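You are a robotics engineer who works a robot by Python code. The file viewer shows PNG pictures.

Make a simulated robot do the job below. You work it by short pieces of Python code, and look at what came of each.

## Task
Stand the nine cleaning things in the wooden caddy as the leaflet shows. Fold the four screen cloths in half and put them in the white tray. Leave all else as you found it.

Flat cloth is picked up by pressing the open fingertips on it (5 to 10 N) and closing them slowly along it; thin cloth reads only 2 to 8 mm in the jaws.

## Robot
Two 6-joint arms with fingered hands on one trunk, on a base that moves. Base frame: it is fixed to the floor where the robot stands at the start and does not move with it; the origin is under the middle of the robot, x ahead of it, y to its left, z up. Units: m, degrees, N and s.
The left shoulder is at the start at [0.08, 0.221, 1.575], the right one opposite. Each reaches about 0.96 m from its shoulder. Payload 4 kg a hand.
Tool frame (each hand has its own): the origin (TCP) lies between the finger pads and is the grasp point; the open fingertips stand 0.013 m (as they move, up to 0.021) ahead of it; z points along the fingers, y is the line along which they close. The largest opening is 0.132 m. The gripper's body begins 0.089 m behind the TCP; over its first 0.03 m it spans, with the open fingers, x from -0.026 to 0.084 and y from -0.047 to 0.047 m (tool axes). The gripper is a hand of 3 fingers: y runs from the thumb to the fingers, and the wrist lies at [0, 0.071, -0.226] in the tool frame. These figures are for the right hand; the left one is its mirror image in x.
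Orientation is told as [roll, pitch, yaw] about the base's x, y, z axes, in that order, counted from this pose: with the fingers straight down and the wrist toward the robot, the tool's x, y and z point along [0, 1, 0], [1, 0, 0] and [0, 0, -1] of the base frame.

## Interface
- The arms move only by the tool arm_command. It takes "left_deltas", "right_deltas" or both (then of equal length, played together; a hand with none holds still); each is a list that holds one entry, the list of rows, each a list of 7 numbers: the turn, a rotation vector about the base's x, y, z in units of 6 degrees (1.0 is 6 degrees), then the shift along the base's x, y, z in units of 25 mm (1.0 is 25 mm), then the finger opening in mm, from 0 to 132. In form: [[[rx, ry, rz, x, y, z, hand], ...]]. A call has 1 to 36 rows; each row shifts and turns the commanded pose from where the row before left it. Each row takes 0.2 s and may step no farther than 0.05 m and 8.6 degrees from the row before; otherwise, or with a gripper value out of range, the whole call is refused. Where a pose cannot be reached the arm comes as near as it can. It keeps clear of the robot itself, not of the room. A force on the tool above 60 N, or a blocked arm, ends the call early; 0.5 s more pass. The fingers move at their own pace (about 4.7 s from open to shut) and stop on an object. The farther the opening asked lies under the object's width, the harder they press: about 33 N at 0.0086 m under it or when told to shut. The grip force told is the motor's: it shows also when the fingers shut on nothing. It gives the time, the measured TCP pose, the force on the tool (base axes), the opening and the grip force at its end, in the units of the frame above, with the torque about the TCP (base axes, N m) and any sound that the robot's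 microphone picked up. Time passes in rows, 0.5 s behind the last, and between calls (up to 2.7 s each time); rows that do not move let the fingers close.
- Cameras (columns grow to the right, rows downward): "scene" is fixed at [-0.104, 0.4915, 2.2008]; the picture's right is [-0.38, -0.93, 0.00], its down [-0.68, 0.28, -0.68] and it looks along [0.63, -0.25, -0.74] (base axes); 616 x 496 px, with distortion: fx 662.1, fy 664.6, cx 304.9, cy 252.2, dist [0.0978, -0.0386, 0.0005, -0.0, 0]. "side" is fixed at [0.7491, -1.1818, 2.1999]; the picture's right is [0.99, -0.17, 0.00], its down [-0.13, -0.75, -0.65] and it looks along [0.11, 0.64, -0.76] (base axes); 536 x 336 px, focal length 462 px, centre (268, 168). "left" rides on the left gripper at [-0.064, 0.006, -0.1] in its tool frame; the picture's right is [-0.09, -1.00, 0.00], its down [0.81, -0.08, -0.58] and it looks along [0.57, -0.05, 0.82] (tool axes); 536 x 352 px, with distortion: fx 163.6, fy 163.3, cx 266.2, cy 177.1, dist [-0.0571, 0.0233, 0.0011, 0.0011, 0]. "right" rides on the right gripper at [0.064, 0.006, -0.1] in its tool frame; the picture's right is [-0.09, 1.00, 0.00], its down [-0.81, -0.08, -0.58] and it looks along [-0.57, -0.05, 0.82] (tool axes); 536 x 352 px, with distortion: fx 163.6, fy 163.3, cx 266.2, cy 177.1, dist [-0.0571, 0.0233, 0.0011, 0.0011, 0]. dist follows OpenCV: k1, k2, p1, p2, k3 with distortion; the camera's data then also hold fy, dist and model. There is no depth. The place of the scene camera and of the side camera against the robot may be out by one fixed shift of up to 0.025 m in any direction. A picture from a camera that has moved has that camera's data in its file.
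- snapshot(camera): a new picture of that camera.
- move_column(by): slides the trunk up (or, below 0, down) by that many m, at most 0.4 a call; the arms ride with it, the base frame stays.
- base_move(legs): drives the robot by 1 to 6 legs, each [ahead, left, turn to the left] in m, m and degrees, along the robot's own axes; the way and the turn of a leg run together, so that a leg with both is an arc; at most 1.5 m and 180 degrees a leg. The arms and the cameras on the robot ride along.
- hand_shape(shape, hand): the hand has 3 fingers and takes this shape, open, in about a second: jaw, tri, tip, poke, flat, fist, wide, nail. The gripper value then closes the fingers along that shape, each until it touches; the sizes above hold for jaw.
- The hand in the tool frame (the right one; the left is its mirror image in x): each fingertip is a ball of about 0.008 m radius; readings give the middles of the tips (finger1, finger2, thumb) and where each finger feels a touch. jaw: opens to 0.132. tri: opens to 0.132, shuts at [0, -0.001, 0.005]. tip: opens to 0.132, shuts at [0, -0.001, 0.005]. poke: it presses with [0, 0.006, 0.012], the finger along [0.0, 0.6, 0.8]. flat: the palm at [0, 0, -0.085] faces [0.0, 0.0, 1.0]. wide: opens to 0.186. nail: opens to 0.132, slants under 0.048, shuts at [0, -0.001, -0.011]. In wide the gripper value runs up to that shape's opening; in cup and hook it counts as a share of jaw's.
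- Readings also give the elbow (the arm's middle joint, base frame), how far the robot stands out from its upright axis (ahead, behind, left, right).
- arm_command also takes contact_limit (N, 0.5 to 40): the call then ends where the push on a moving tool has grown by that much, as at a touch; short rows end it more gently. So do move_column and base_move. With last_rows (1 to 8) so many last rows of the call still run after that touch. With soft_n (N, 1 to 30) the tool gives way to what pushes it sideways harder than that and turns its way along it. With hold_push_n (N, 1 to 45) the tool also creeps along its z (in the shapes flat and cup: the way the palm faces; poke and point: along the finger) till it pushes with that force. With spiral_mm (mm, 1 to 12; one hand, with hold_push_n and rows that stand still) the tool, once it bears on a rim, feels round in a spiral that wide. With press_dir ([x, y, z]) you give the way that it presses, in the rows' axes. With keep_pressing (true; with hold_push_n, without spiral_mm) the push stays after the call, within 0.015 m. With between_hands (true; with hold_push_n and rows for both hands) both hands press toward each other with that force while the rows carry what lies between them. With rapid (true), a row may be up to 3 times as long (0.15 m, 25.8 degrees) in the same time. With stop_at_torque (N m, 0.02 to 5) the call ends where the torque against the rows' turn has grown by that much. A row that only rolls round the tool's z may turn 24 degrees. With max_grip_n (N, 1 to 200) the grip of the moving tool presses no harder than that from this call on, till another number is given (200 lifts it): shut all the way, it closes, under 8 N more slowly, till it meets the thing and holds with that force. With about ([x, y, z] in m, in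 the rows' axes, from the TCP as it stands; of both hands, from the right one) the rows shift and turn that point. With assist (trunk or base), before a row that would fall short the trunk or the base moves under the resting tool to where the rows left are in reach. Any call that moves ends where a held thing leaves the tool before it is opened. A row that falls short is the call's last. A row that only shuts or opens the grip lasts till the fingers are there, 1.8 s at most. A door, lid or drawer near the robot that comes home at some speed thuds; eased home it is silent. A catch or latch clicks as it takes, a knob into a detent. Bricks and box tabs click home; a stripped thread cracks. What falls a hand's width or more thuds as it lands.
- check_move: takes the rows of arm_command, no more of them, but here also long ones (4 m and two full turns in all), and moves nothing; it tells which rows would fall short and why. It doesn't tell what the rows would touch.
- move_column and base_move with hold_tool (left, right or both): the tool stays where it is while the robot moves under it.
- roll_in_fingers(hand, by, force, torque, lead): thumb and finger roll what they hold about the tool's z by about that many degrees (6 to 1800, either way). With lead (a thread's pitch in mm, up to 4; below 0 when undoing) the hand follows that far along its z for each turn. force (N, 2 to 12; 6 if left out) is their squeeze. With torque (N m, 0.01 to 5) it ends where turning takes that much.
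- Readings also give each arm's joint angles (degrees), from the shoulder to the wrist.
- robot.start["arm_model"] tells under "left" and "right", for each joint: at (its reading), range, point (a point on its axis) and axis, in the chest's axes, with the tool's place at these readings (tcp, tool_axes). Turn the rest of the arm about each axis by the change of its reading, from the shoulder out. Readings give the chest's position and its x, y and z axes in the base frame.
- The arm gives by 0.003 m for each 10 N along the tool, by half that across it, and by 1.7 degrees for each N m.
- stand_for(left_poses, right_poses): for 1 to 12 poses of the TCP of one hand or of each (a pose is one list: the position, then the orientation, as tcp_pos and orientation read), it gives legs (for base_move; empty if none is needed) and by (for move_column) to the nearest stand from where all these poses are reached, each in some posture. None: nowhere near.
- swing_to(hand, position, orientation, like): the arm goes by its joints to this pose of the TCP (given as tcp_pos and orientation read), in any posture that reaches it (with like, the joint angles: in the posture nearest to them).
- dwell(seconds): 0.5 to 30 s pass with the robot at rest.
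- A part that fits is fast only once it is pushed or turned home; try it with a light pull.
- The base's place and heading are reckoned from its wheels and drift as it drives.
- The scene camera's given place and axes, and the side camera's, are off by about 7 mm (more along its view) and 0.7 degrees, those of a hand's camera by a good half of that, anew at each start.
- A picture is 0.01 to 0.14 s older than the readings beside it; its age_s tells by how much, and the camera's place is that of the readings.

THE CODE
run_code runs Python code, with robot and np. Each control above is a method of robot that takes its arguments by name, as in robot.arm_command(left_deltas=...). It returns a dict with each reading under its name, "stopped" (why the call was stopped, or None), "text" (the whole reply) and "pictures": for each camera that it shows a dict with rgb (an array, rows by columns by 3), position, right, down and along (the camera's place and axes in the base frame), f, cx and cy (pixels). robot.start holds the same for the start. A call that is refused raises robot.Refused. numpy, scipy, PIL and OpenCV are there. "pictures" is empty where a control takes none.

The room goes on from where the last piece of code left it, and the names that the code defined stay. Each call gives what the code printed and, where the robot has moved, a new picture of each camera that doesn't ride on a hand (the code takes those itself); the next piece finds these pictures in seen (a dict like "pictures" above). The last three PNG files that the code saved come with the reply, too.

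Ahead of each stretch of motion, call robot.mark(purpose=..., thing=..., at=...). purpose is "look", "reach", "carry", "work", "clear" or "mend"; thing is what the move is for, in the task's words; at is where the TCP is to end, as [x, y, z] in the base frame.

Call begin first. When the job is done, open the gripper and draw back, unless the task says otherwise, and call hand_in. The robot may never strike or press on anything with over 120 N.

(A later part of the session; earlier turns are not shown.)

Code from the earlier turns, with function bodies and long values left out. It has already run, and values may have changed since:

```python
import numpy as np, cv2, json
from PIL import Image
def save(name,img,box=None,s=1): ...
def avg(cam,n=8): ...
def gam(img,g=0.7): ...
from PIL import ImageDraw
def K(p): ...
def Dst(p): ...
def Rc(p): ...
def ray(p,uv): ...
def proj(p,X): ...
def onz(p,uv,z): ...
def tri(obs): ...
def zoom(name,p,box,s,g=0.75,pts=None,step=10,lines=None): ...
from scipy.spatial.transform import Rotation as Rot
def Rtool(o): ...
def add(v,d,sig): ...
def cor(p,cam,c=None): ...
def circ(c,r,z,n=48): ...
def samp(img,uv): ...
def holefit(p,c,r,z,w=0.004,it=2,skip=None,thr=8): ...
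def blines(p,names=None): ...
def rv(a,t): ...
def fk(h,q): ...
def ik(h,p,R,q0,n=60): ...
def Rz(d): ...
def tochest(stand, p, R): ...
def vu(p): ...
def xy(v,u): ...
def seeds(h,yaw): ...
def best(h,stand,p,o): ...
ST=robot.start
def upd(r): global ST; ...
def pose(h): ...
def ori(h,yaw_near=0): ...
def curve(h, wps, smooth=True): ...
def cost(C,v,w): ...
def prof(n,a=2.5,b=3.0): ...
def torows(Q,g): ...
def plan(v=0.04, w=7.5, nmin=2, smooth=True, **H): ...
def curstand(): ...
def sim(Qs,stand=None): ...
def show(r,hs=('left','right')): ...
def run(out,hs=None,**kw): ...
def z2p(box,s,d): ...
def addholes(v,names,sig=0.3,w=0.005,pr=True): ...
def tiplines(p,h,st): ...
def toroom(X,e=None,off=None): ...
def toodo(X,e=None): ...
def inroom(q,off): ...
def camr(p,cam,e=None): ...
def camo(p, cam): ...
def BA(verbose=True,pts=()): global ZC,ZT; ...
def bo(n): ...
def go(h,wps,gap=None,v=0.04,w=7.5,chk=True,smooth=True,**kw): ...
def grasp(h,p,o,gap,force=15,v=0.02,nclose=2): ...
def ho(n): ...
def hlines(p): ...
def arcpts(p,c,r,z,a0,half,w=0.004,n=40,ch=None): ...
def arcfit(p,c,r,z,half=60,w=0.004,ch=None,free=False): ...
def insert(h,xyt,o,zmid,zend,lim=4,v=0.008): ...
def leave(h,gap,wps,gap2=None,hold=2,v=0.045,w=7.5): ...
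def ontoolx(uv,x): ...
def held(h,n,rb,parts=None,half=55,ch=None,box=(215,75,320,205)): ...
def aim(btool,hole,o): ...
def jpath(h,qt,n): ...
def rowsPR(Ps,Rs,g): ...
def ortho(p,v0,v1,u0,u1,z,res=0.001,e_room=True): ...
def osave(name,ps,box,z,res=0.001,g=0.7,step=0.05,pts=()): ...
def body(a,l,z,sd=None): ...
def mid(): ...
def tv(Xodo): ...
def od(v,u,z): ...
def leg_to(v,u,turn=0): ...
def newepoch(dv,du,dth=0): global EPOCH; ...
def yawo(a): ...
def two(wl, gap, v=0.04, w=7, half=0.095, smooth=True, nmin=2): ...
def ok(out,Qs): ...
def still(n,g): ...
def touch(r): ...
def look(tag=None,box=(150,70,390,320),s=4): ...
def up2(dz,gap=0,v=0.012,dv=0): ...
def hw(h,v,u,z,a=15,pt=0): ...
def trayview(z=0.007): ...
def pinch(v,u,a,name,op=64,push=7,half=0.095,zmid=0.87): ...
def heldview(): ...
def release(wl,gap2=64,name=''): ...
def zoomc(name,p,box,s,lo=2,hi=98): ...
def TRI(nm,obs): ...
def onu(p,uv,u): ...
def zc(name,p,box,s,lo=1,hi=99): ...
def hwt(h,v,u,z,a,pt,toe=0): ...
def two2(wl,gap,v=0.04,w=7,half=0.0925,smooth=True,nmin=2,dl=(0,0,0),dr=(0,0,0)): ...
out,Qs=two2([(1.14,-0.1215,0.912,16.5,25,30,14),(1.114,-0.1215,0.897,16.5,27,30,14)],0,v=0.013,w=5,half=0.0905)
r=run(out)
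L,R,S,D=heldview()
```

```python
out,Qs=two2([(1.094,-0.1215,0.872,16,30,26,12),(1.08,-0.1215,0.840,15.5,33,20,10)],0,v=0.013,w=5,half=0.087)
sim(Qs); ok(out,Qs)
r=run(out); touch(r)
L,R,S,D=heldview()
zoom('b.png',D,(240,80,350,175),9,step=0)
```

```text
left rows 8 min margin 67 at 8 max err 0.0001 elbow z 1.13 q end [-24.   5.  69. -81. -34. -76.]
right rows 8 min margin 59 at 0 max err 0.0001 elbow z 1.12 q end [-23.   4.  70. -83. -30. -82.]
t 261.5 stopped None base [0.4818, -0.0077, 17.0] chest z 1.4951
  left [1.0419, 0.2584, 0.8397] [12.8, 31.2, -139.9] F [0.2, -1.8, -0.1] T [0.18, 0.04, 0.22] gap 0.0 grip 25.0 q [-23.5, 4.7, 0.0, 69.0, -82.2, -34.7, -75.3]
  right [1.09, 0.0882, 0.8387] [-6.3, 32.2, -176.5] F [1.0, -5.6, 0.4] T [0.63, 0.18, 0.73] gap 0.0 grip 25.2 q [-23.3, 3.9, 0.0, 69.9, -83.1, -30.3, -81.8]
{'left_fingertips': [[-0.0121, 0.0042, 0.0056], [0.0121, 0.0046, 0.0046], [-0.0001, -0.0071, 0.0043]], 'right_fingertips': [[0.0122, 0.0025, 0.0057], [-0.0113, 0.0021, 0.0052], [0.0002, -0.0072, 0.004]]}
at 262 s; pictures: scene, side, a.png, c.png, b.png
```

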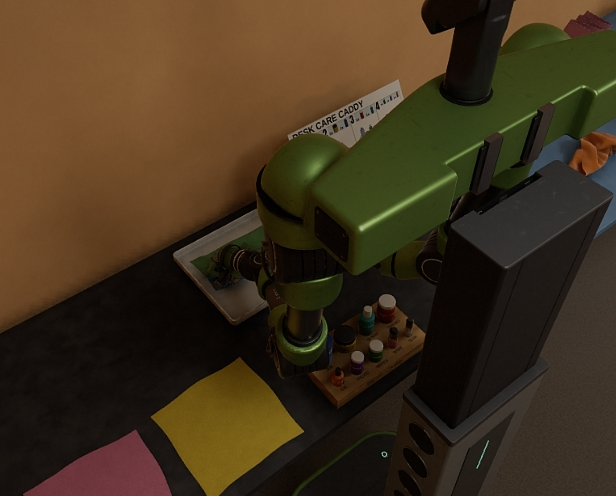

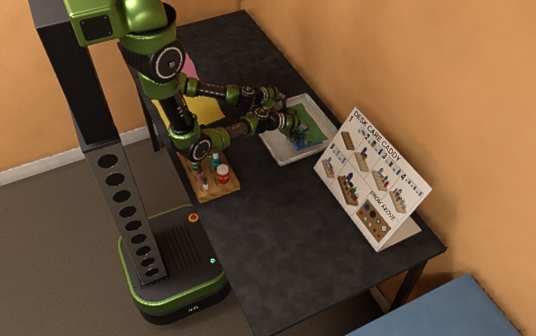

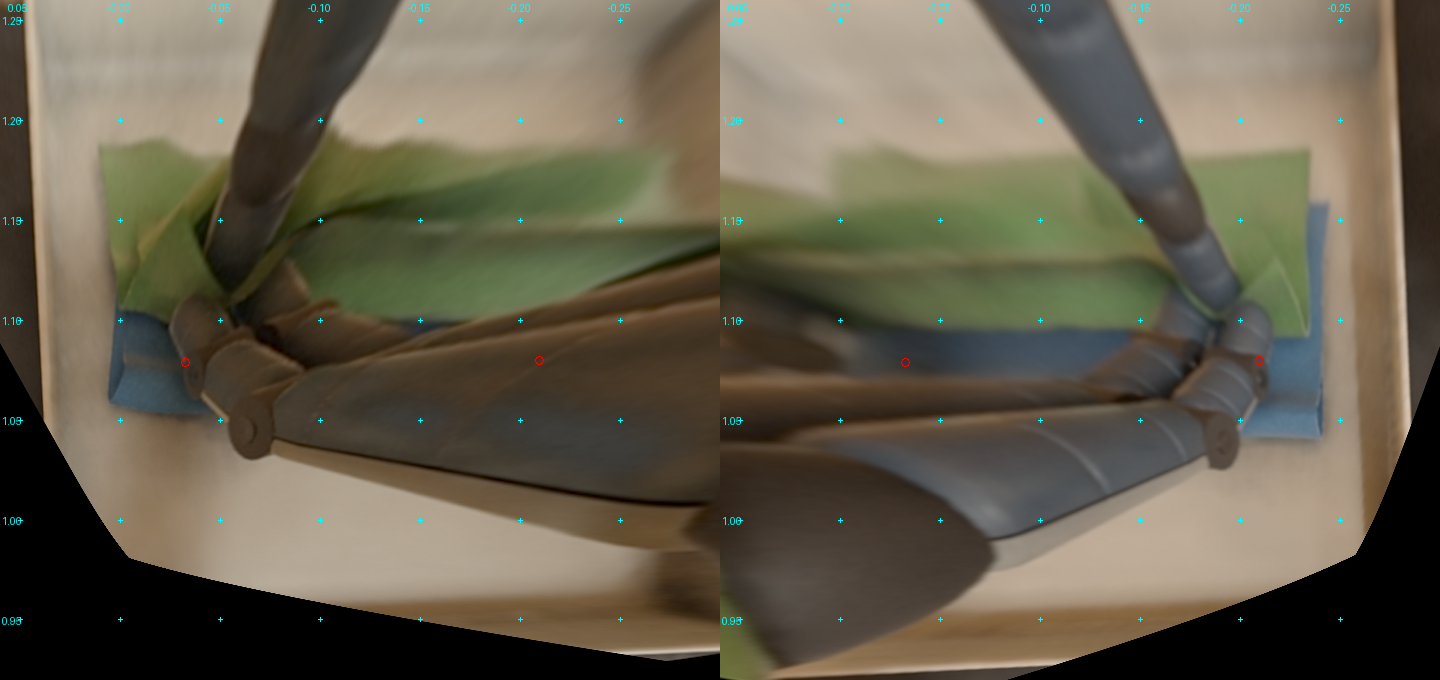

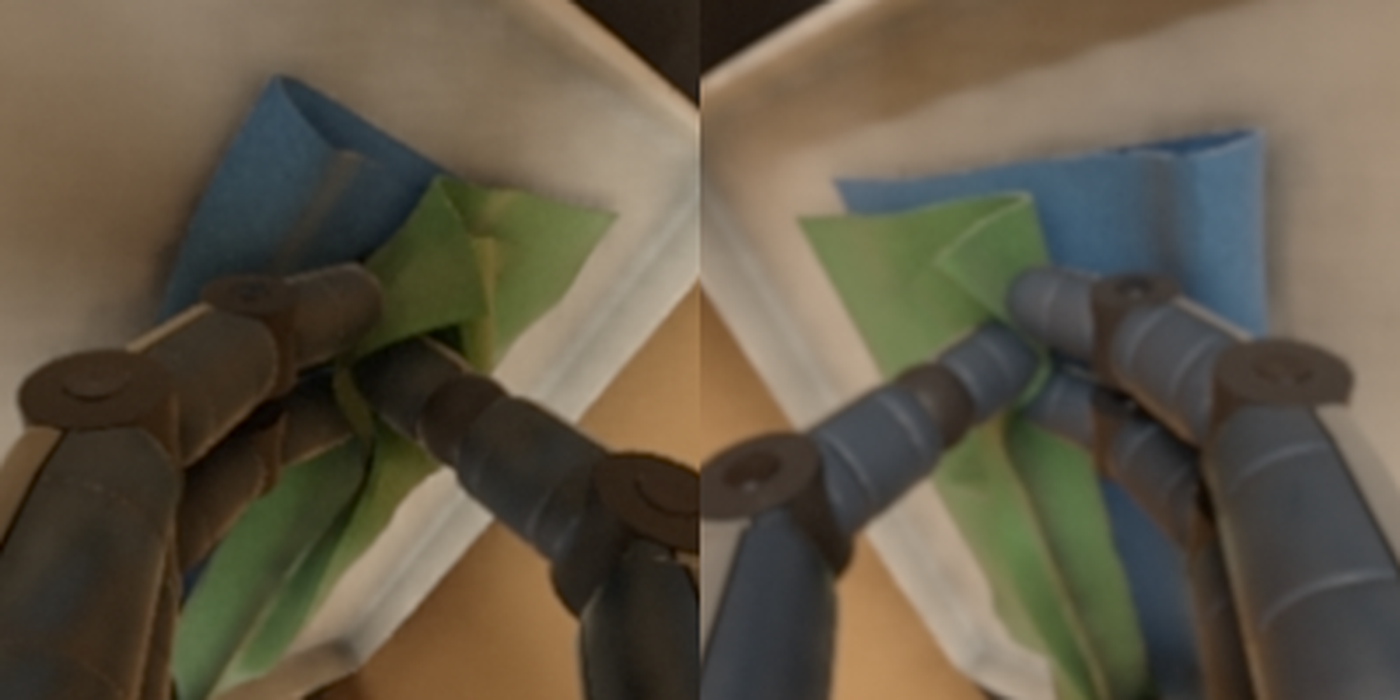

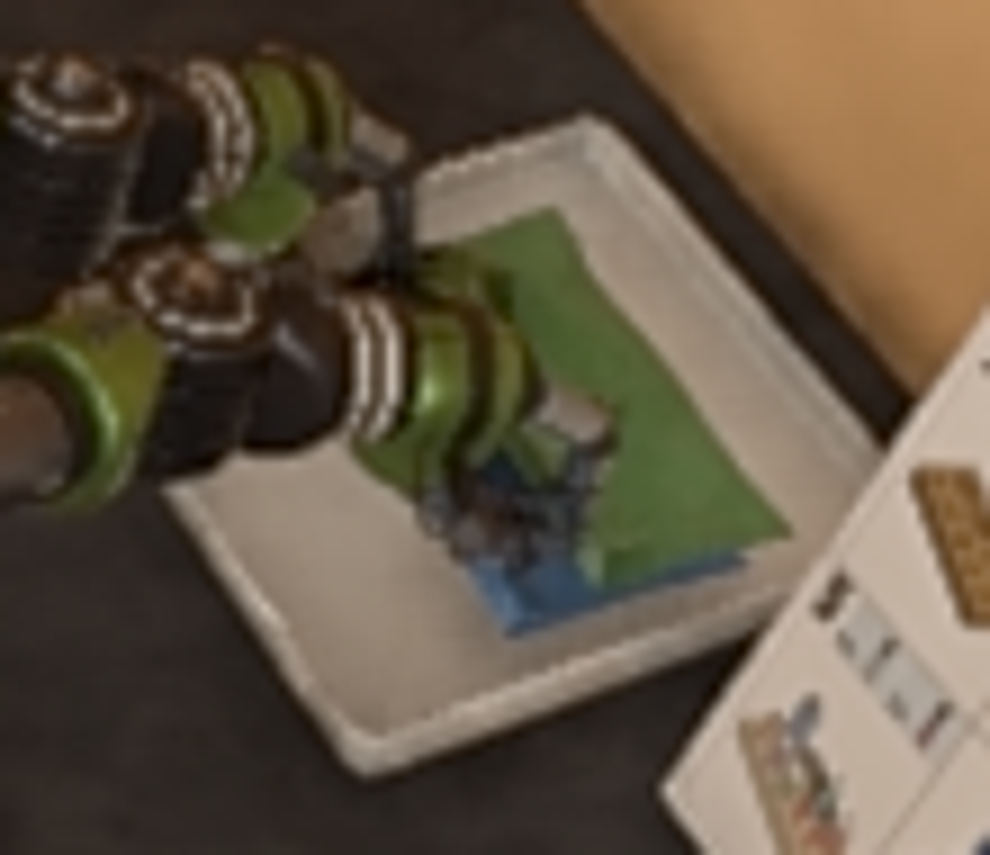

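```python
out,Qs=two2([(1.072,-0.1215,0.8405,15.5,20,10,5)],26,v=0.01,w=4.5,half=0.089)
for h in('left','right'): out[h+'_deltas'][0]=still(1,26)+out[h+'_deltas'][0]
sim(Qs); ok(out,Qs)
robot.mark(purpose='clear',thing='green screen cloth',at=[*map(float,od(1.0,-0.1215,0.88))])
r=run(out); touch(r)
L=avg('left',6); R=avg('right',6); D=avg('side',6)
osave('a.png',[camr(L,'left'),camr(R,'right')],(1.0,1.24,-0.29,0.05),0.816,res=0.0004,g=0.6)
zoom('b.png',L,(170,40,400,270),4,step=0,g=.6); zoom('c.png',R,(136,40,366,270),4,step=0,g=.6)
```

```text
left rows 7 min margin 53 at 7 max err 0.0001 elbow z 1.13 q end [ -20.    6.   73.  -47.  -32. -119.]
right rows 7 min margin 49 at 7 max err 0.0001 elbow z 1.12 q end [ -20.    6.   74.  -46.  -31. -123.]
t 264.3 stopped None base [0.4818, -0.0077, 17.0] chest z 1.4951
  left [1.0346, 0.2568, 0.8404] [3.5, 19.4, -153.7] F [0.0, -1.1, 0.4] T [0.12, 0.04, 0.09] gap 0.0266 grip 0.1 q [-20.1, 6.4, 0.0, 73.7, -46.2, -31.9, -120.7]
  right [1.0837, 0.0851, 0.841] [-1.7, 20.3, -169.2] F [0.6, -5.9, 0.5] T [0.79, 0.14, 0.55] gap 0.0269 grip 0.1 q [-20.4, 5.5, 0.0, 74.5, -46.5, -30.6, -122.9]
{'left_fingertips': [[-0.0113, 0.0216, 0.0052], [0.0119, 0.0209, 0.005], [-0.0001, -0.0222, 0.0036]], 'right_fingertips': [[0.0114, 0.0212, 0.005], [-0.0117, 0.0214, 0.0044], [0.0, -0.0219, 0.0038]]}
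at 264 s; pictures: scene, side, a.png, b.png, c.png
```

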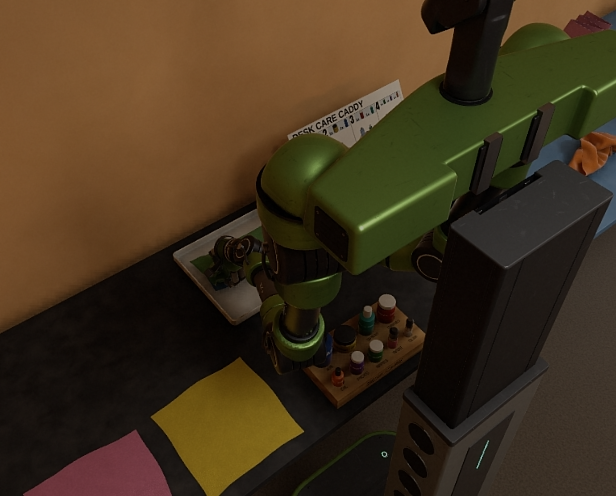

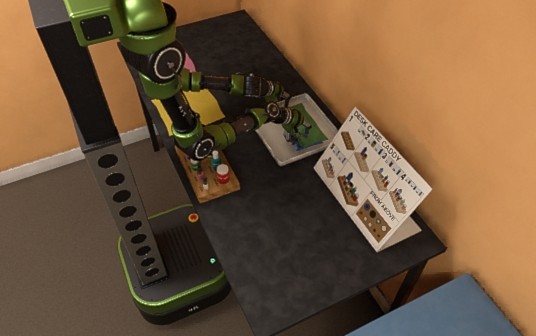

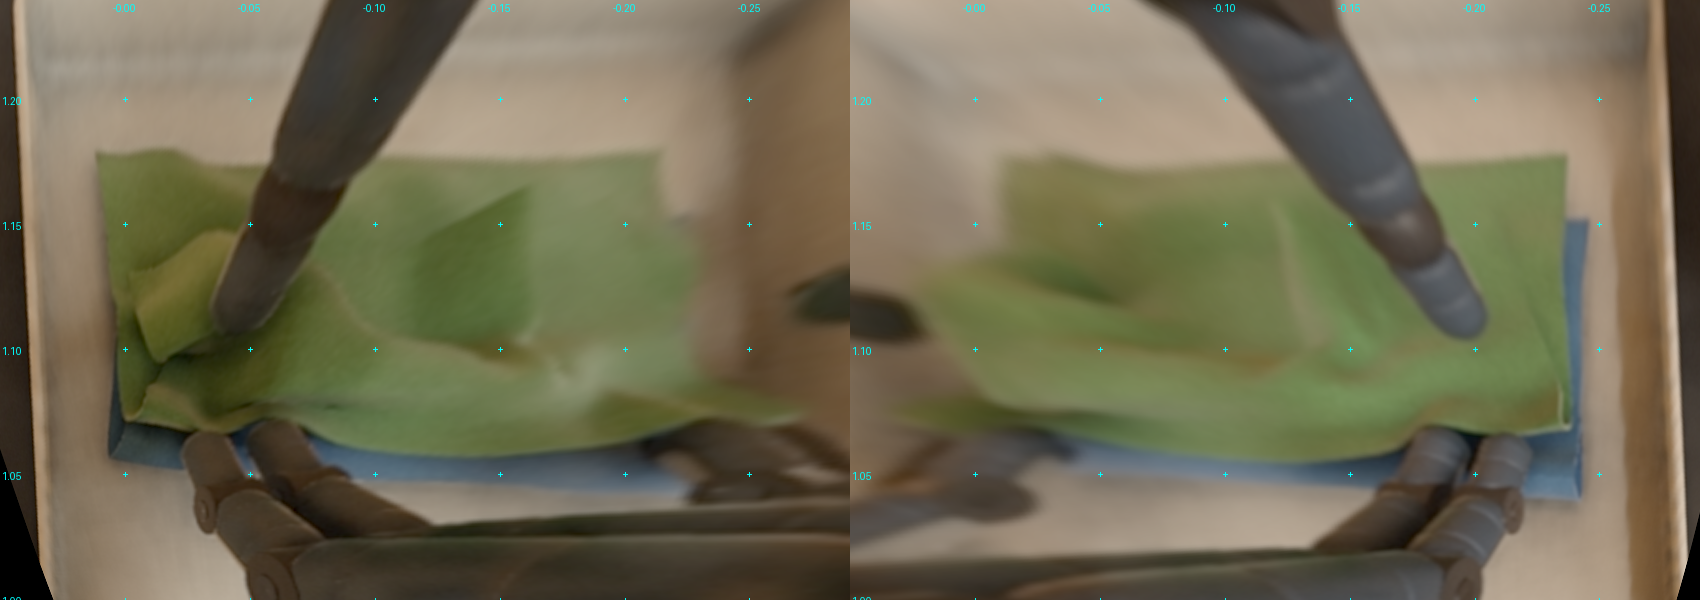

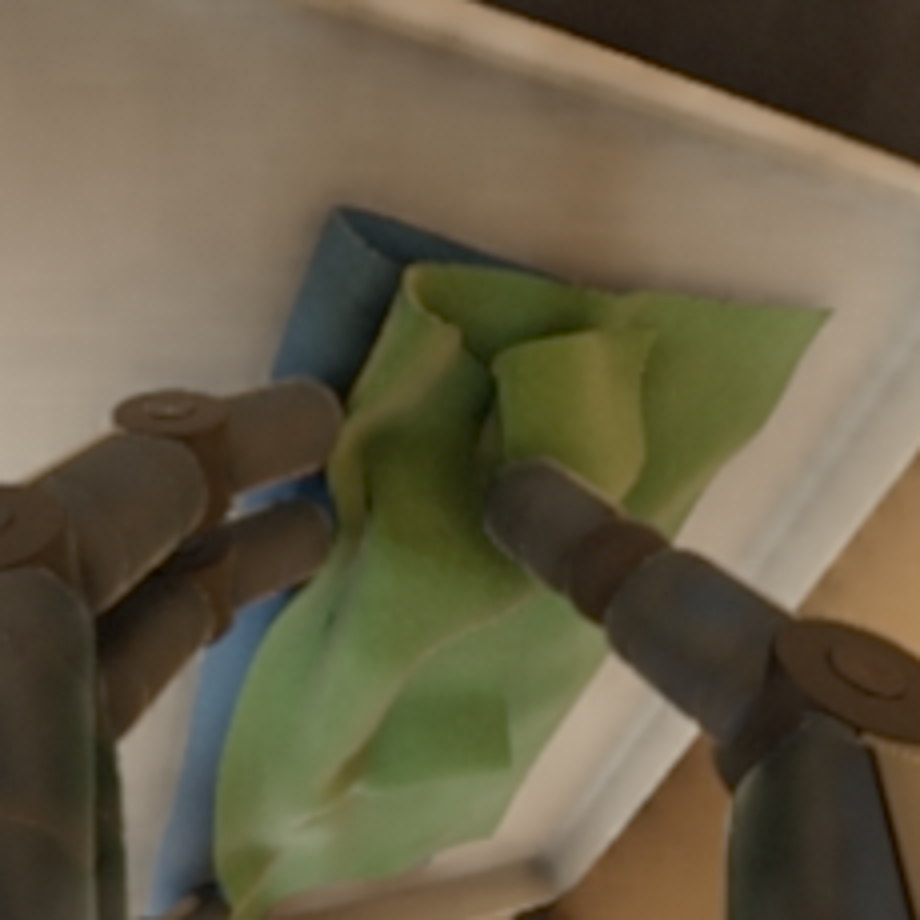

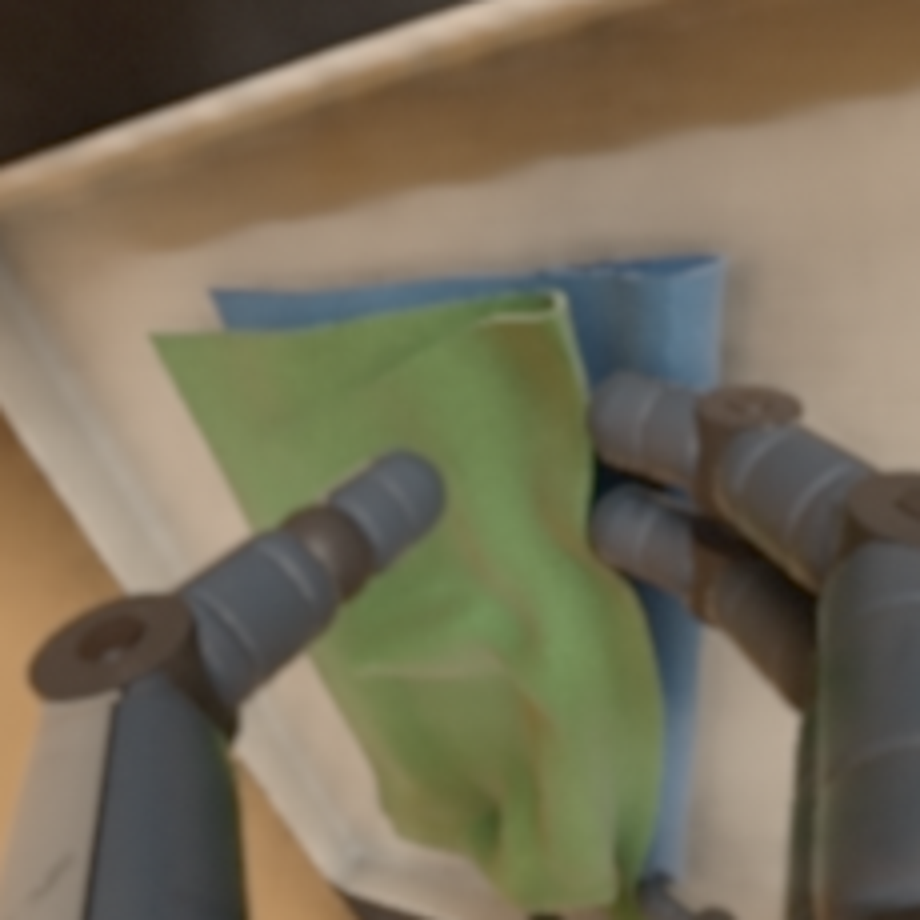

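```python
L=avg('left',24); R=avg('right',24); S=avg('scene',12); D=avg('side',12)
Lr=camr(L,'left'); Rr=camr(R,'right'); Sr=camr(S,'scene'); Dr=camr(D,'side')
def hp(name,ps,box,z,res=0.0004,sig=25,gain=6,pts=()):
    v0,v1,u0,u1=box; ims=[]
    for p in ps:
        o=ortho(p,*box,z,res).astype(np.float32); m=((o[...,1]>o[...,0]*1.02)&(o[...,1]>o[...,2]*1.15)).astype(np.float32)
        g=np.log(o[...,1]+5); lo=cv2.GaussianBlur(g*m,(0,0),sig)/(cv2.GaussianBlur(m,(0,0),sig)+1e-3)
        e=np.clip(0.5+gain*(cv2.GaussianBlur(g,(0,0),1.2)-lo),0,1)*255
        im=np.where(m[...,None]>0,e[...,None],gam(o,.7)*0.7).astype(np.uint8); im=Image.fromarray(im); d=ImageDraw.Draw(im)
        for v in np.arange(np.ceil(v0/.02)*.02,v1,.02):
            d.text((2,(v1-v)/res-5),'%.2f'%v,fill='cyan')
            for u in np.arange(np.ceil(u0/.02)*.02,u1,.02):
                x,y=(u1-u)/res,(v1-v)/res; d.line([(x-1,y),(x+1,y)],fill='red'); d.line([(x,y-1),(x,y+1)],fill='red')
        for u in np.arange(np.ceil(u0/.04)*.04,u1,.04): d.text(((u1-u)/res-12,2),'%.2f'%u,fill='cyan')
        ims.append(np.array(im))
    Image.fromarray(np.vstack(ims)).save(name)
hp('a.png',[Lr,Rr],(1.03,1.21,-0.27,0.04),0.816,res=0.0003,gain=3.5,sig=40)
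zc('b.png',S,(180,240,240,300),15); zc('c.png',D,(285,95,335,155),15)
```

```text
at 264 s; pictures: a.png, b.png, c.png
```

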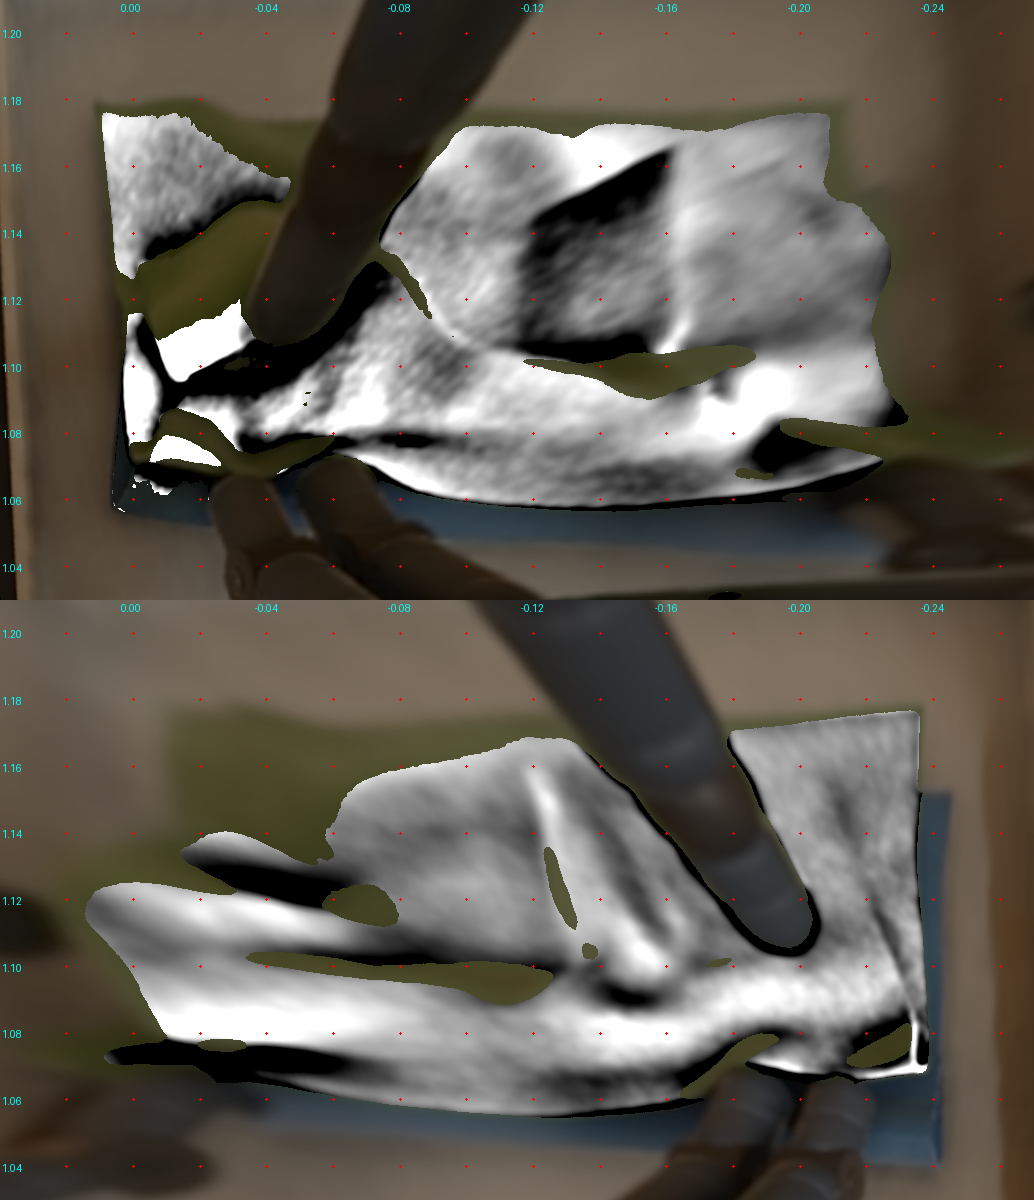

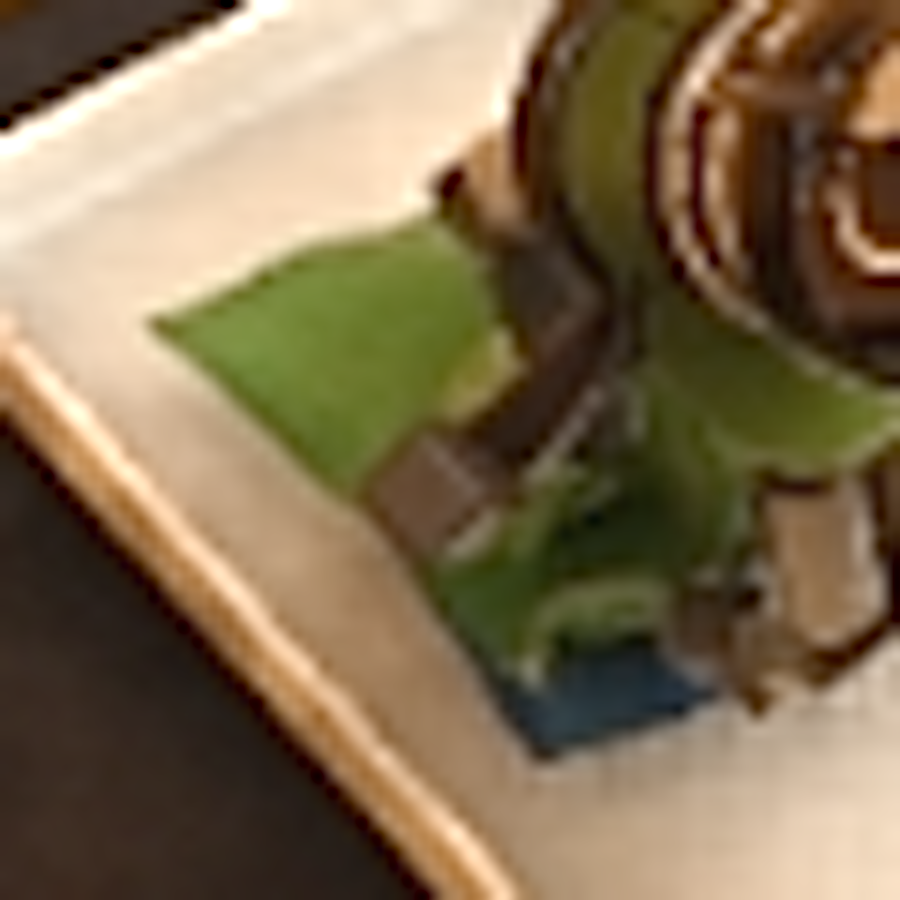

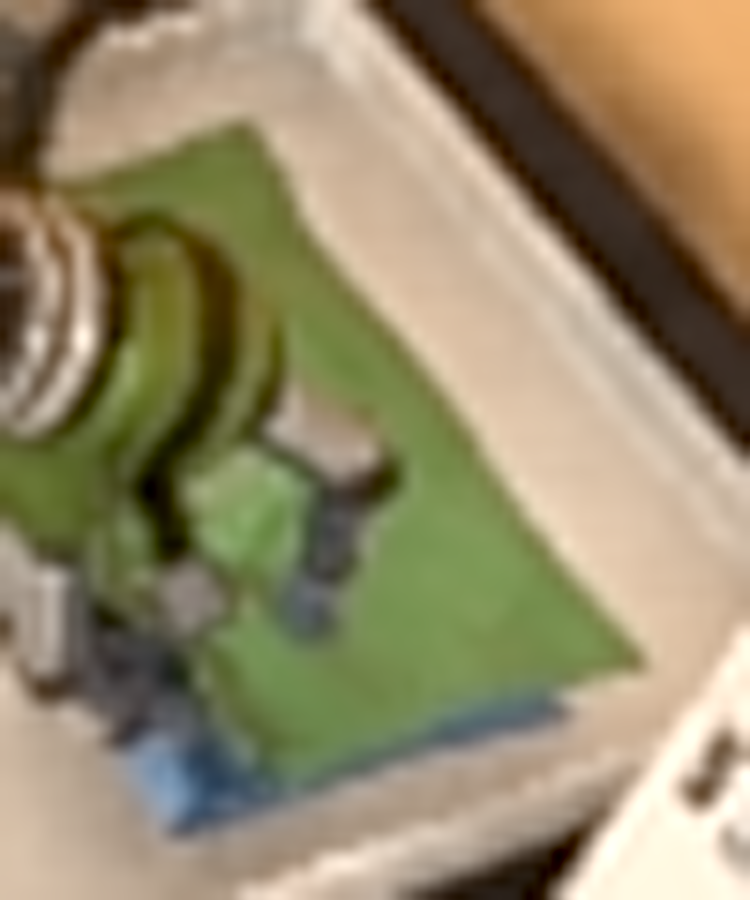

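```python
wl=[hwt('left',1.076,-0.031,0.860,15.5,20,5),hwt('left',1.108,-0.028,0.864,15.5,20,0),hwt('left',1.134,-0.024,0.843,15.5,20,0)]
wr=[hwt('right',1.078,-0.208,0.860,15.5,20,2),hwt('right',1.122,-0.197,0.862,15.5,20,0),hwt('right',1.157,-0.192,0.843,15.5,20,0)]
out,Qs=plan(v=0.016,left=(wl,26),right=(wr,26)); sim(Qs); ok(out,Qs)
robot.mark(purpose='mend',thing='green screen cloth',at=[*map(float,od(1.145,-0.108,0.835))])
r=run(out); touch(r)
def tips():
    o=[]
    for h in('left','right'):
        p,Rm=pose(h)
        for x in ST[h+'_fingertips']:
            X=p+Rm@np.array(x); o.append([*tv(X),X[2]-0.008])
    return np.round(o,3)
def cview(z=0.813,box=(1.0,1.24,-0.29,0.05),n=6):
    L=avg('left',n); R=avg('right',n); tp=tips(); print(tp)
    osave('a.png',[camr(L,'left'),camr(R,'right')],box,z,res=0.0004,g=0.6,pts=tp[:,:2])
    zoom('b.png',L,(150,30,400,280),4,step=0,g=.6); zoom('c.png',R,(136,30,386,280),4,step=0,g=.6); return L,R
L,R=cview()
```

```text
left rows 10 min margin 28 at 6 max err 0.0001 elbow z 1.13 q end [ -15.   16.   61.  -35.  -21. -139.]
right rows 10 min margin 37 at 5 max err 0.0001 elbow z 1.13 q end [ -18.   21.   54.  -47.  -23. -125.]
t 266.8 stopped None base [0.4818, -0.0077, 17.0] chest z 1.4951
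  left [1.0922, 0.2815, 0.8433] [0.0, 20.1, -163.9] F [-0.2, -1.0, 0.3] T [0.11, -0.01, 0.08] gap 0.0266 grip 0.1 q [-15.4, 15.2, 0.0, 62.3, -35.6, -21.8, -139.1]
  right [1.1599, 0.1258, 0.8427] [-0.5, 19.9, -164.2] F [0.4, -5.9, 0.8] T [0.75, 0.1, 0.54] gap 0.0269 grip 0.0 q [-17.8, 20.5, 0.0, 54.5, -45.7, -22.7, -126.6]
{'left_fingertips': [[-0.0113, 0.0216, 0.0052], [0.0119, 0.0209, 0.005], [-0.0001, -0.0222, 0.0036]], 'right_fingertips': [[0.0114, 0.0212, 0.005], [-0.0117, 0.0214, 0.0044], [0.0, -0.0219, 0.0038]]}
[[ 1.115 -0.013  0.823]
 [ 1.116 -0.036  0.823]
 [ 1.155 -0.023  0.84 ]
 [ 1.139 -0.203  0.823]
 [ 1.139 -0.18   0.823]
 [ 1.179 -0.192  0.839]]
at 267 s; pictures: scene, side, a.png, b.png, c.png
```

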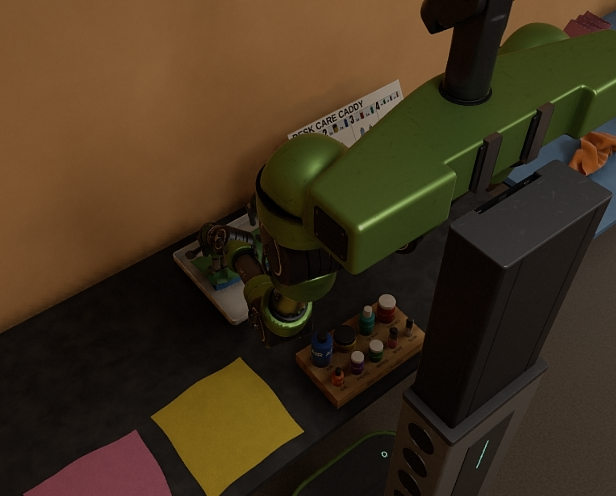

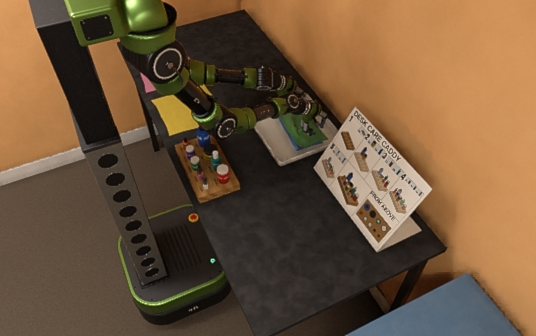

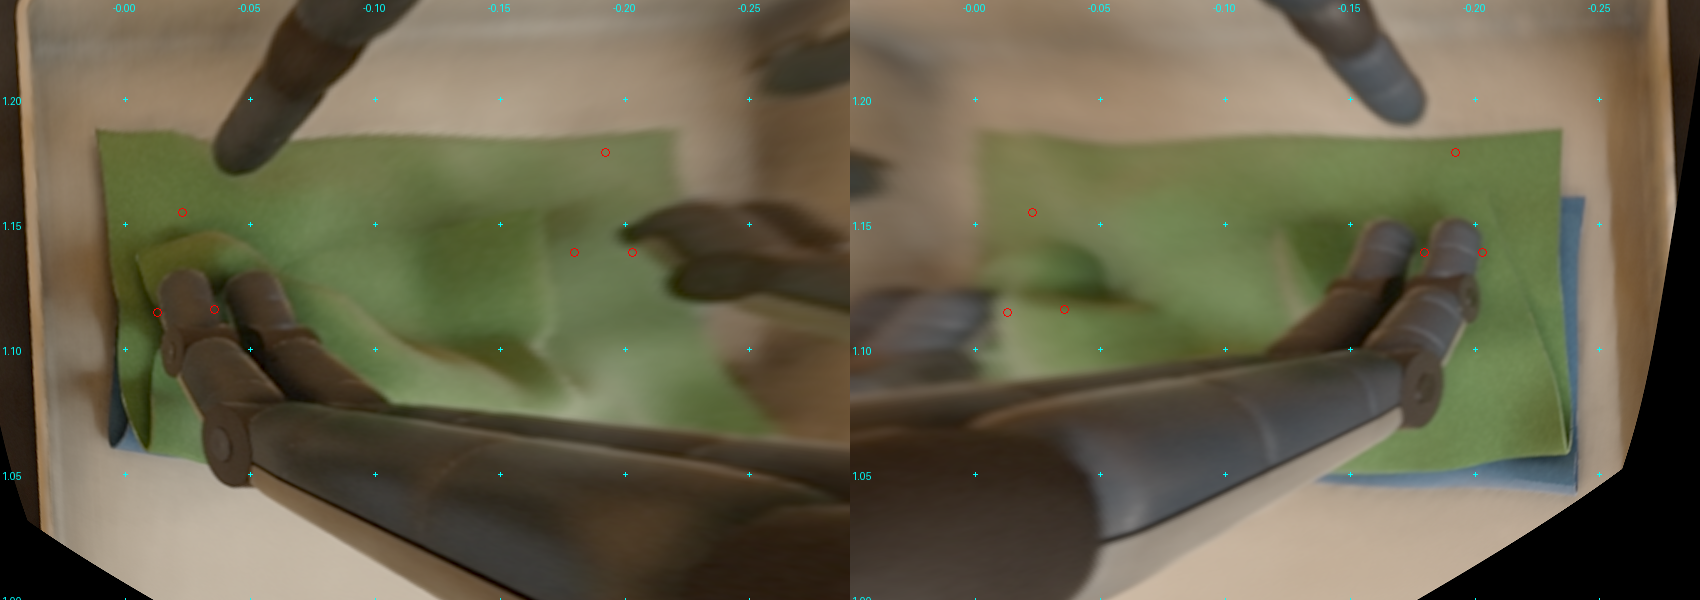

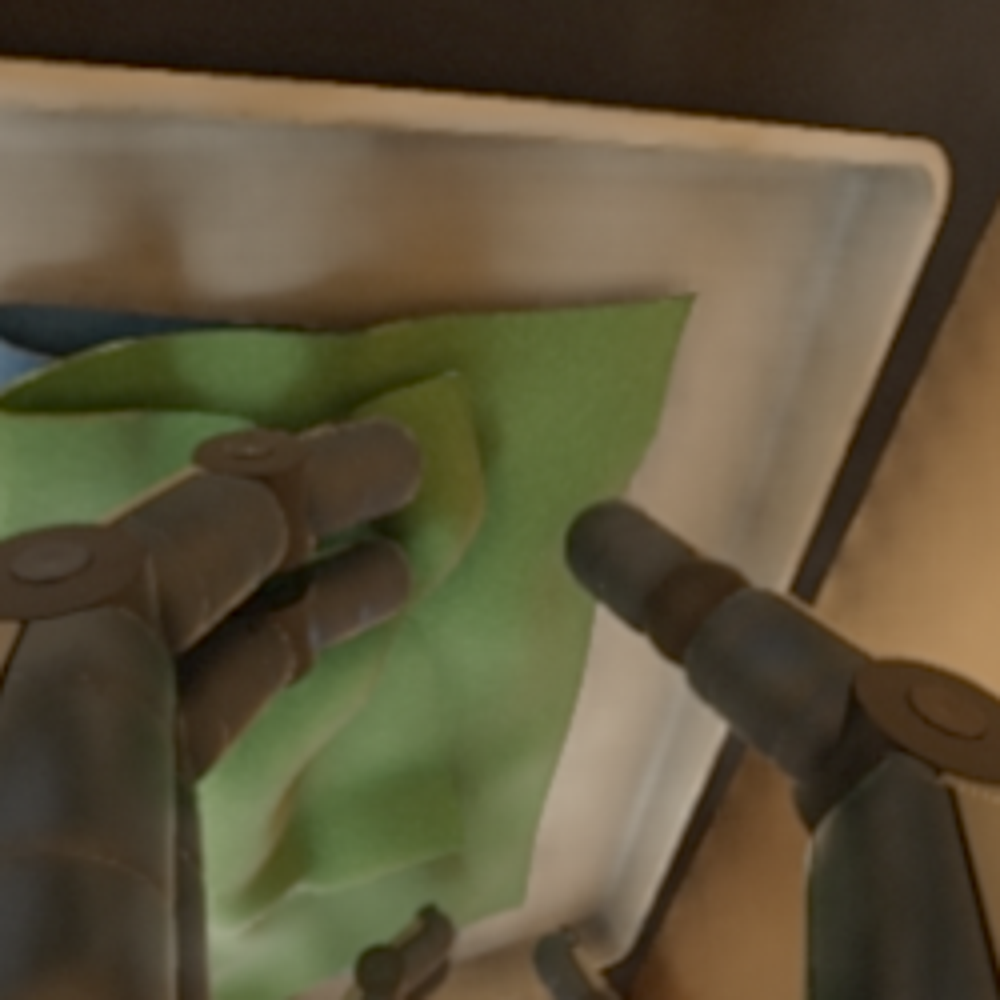

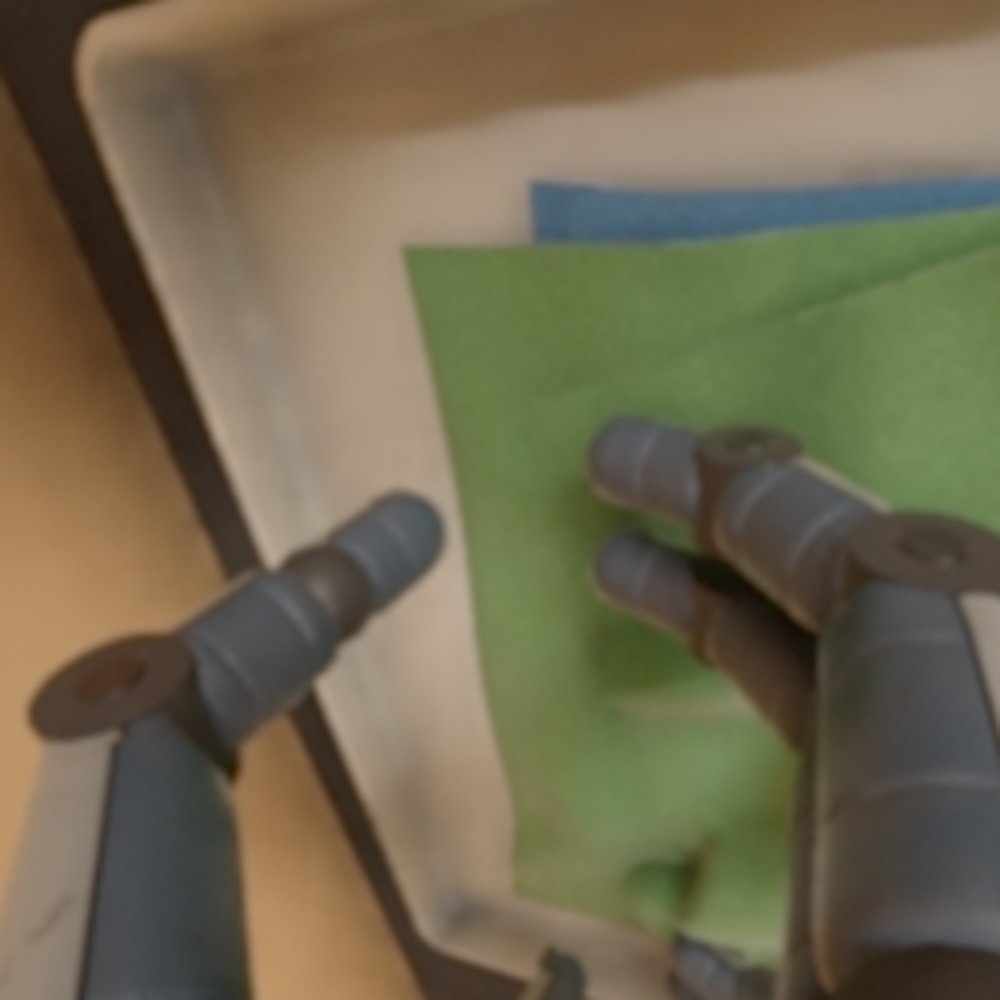

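```python
wl=[hwt('left',1.146,-0.0215,0.8335,15.5,20,0)]
wr=[hwt('right',1.159,-0.1935,0.8335,15.5,20,0)]
out,Qs=plan(v=0.007,left=(wl,26),right=(wr,26)); ok(out,Qs)
for h in('left','right'): out[h+'_deltas'][0]+=still(2,26)
r=run(out); touch(r)
L,R=cview()
```

```text
t 268.3 stopped None base [0.4818, -0.0077, 17.0] chest z 1.4951
  left [1.1039, 0.2867, 0.8335] [0.0, 20.0, -164.4] F [-0.5, -1.0, 0.2] T [0.11, -0.03, 0.09] gap 0.0266 grip 0.1 q [-14.6, 18.2, 0.0, 56.3, -37.9, -18.7, -137.0]
  right [1.1622, 0.1249, 0.8331] [0.2, 20.0, -163.9] F [0.3, -5.9, 0.5] T [0.76, 0.06, 0.56] gap 0.0269 grip 0.1 q [-17.8, 21.8, 0.0, 50.9, -50.8, -21.4, -121.7]
{'left_mean force': [-0.59, -1.15, 0.32], 'left_fingertips': [[-0.0113, 0.0216, 0.0052], [0.0119, 0.0209, 0.005], [-0.0001, -0.0222, 0.0036]], 'right_mean force': [0.63, -5.9, 0.79], 'right_fingertips': [[0.0114, 0.0212, 0.005], [-0.0117, 0.0214, 0.0044], [0.0, -0.0219, 0.0038]]}
[[ 1.128 -0.011  0.813]
 [ 1.128 -0.034  0.814]
 [ 1.168 -0.022  0.83 ]
 [ 1.141 -0.205  0.813]
 [ 1.14  -0.182  0.814]
 [ 1.181 -0.193  0.829]]
at 268 s; pictures: scene, side, a.png, b.png, c.png
```

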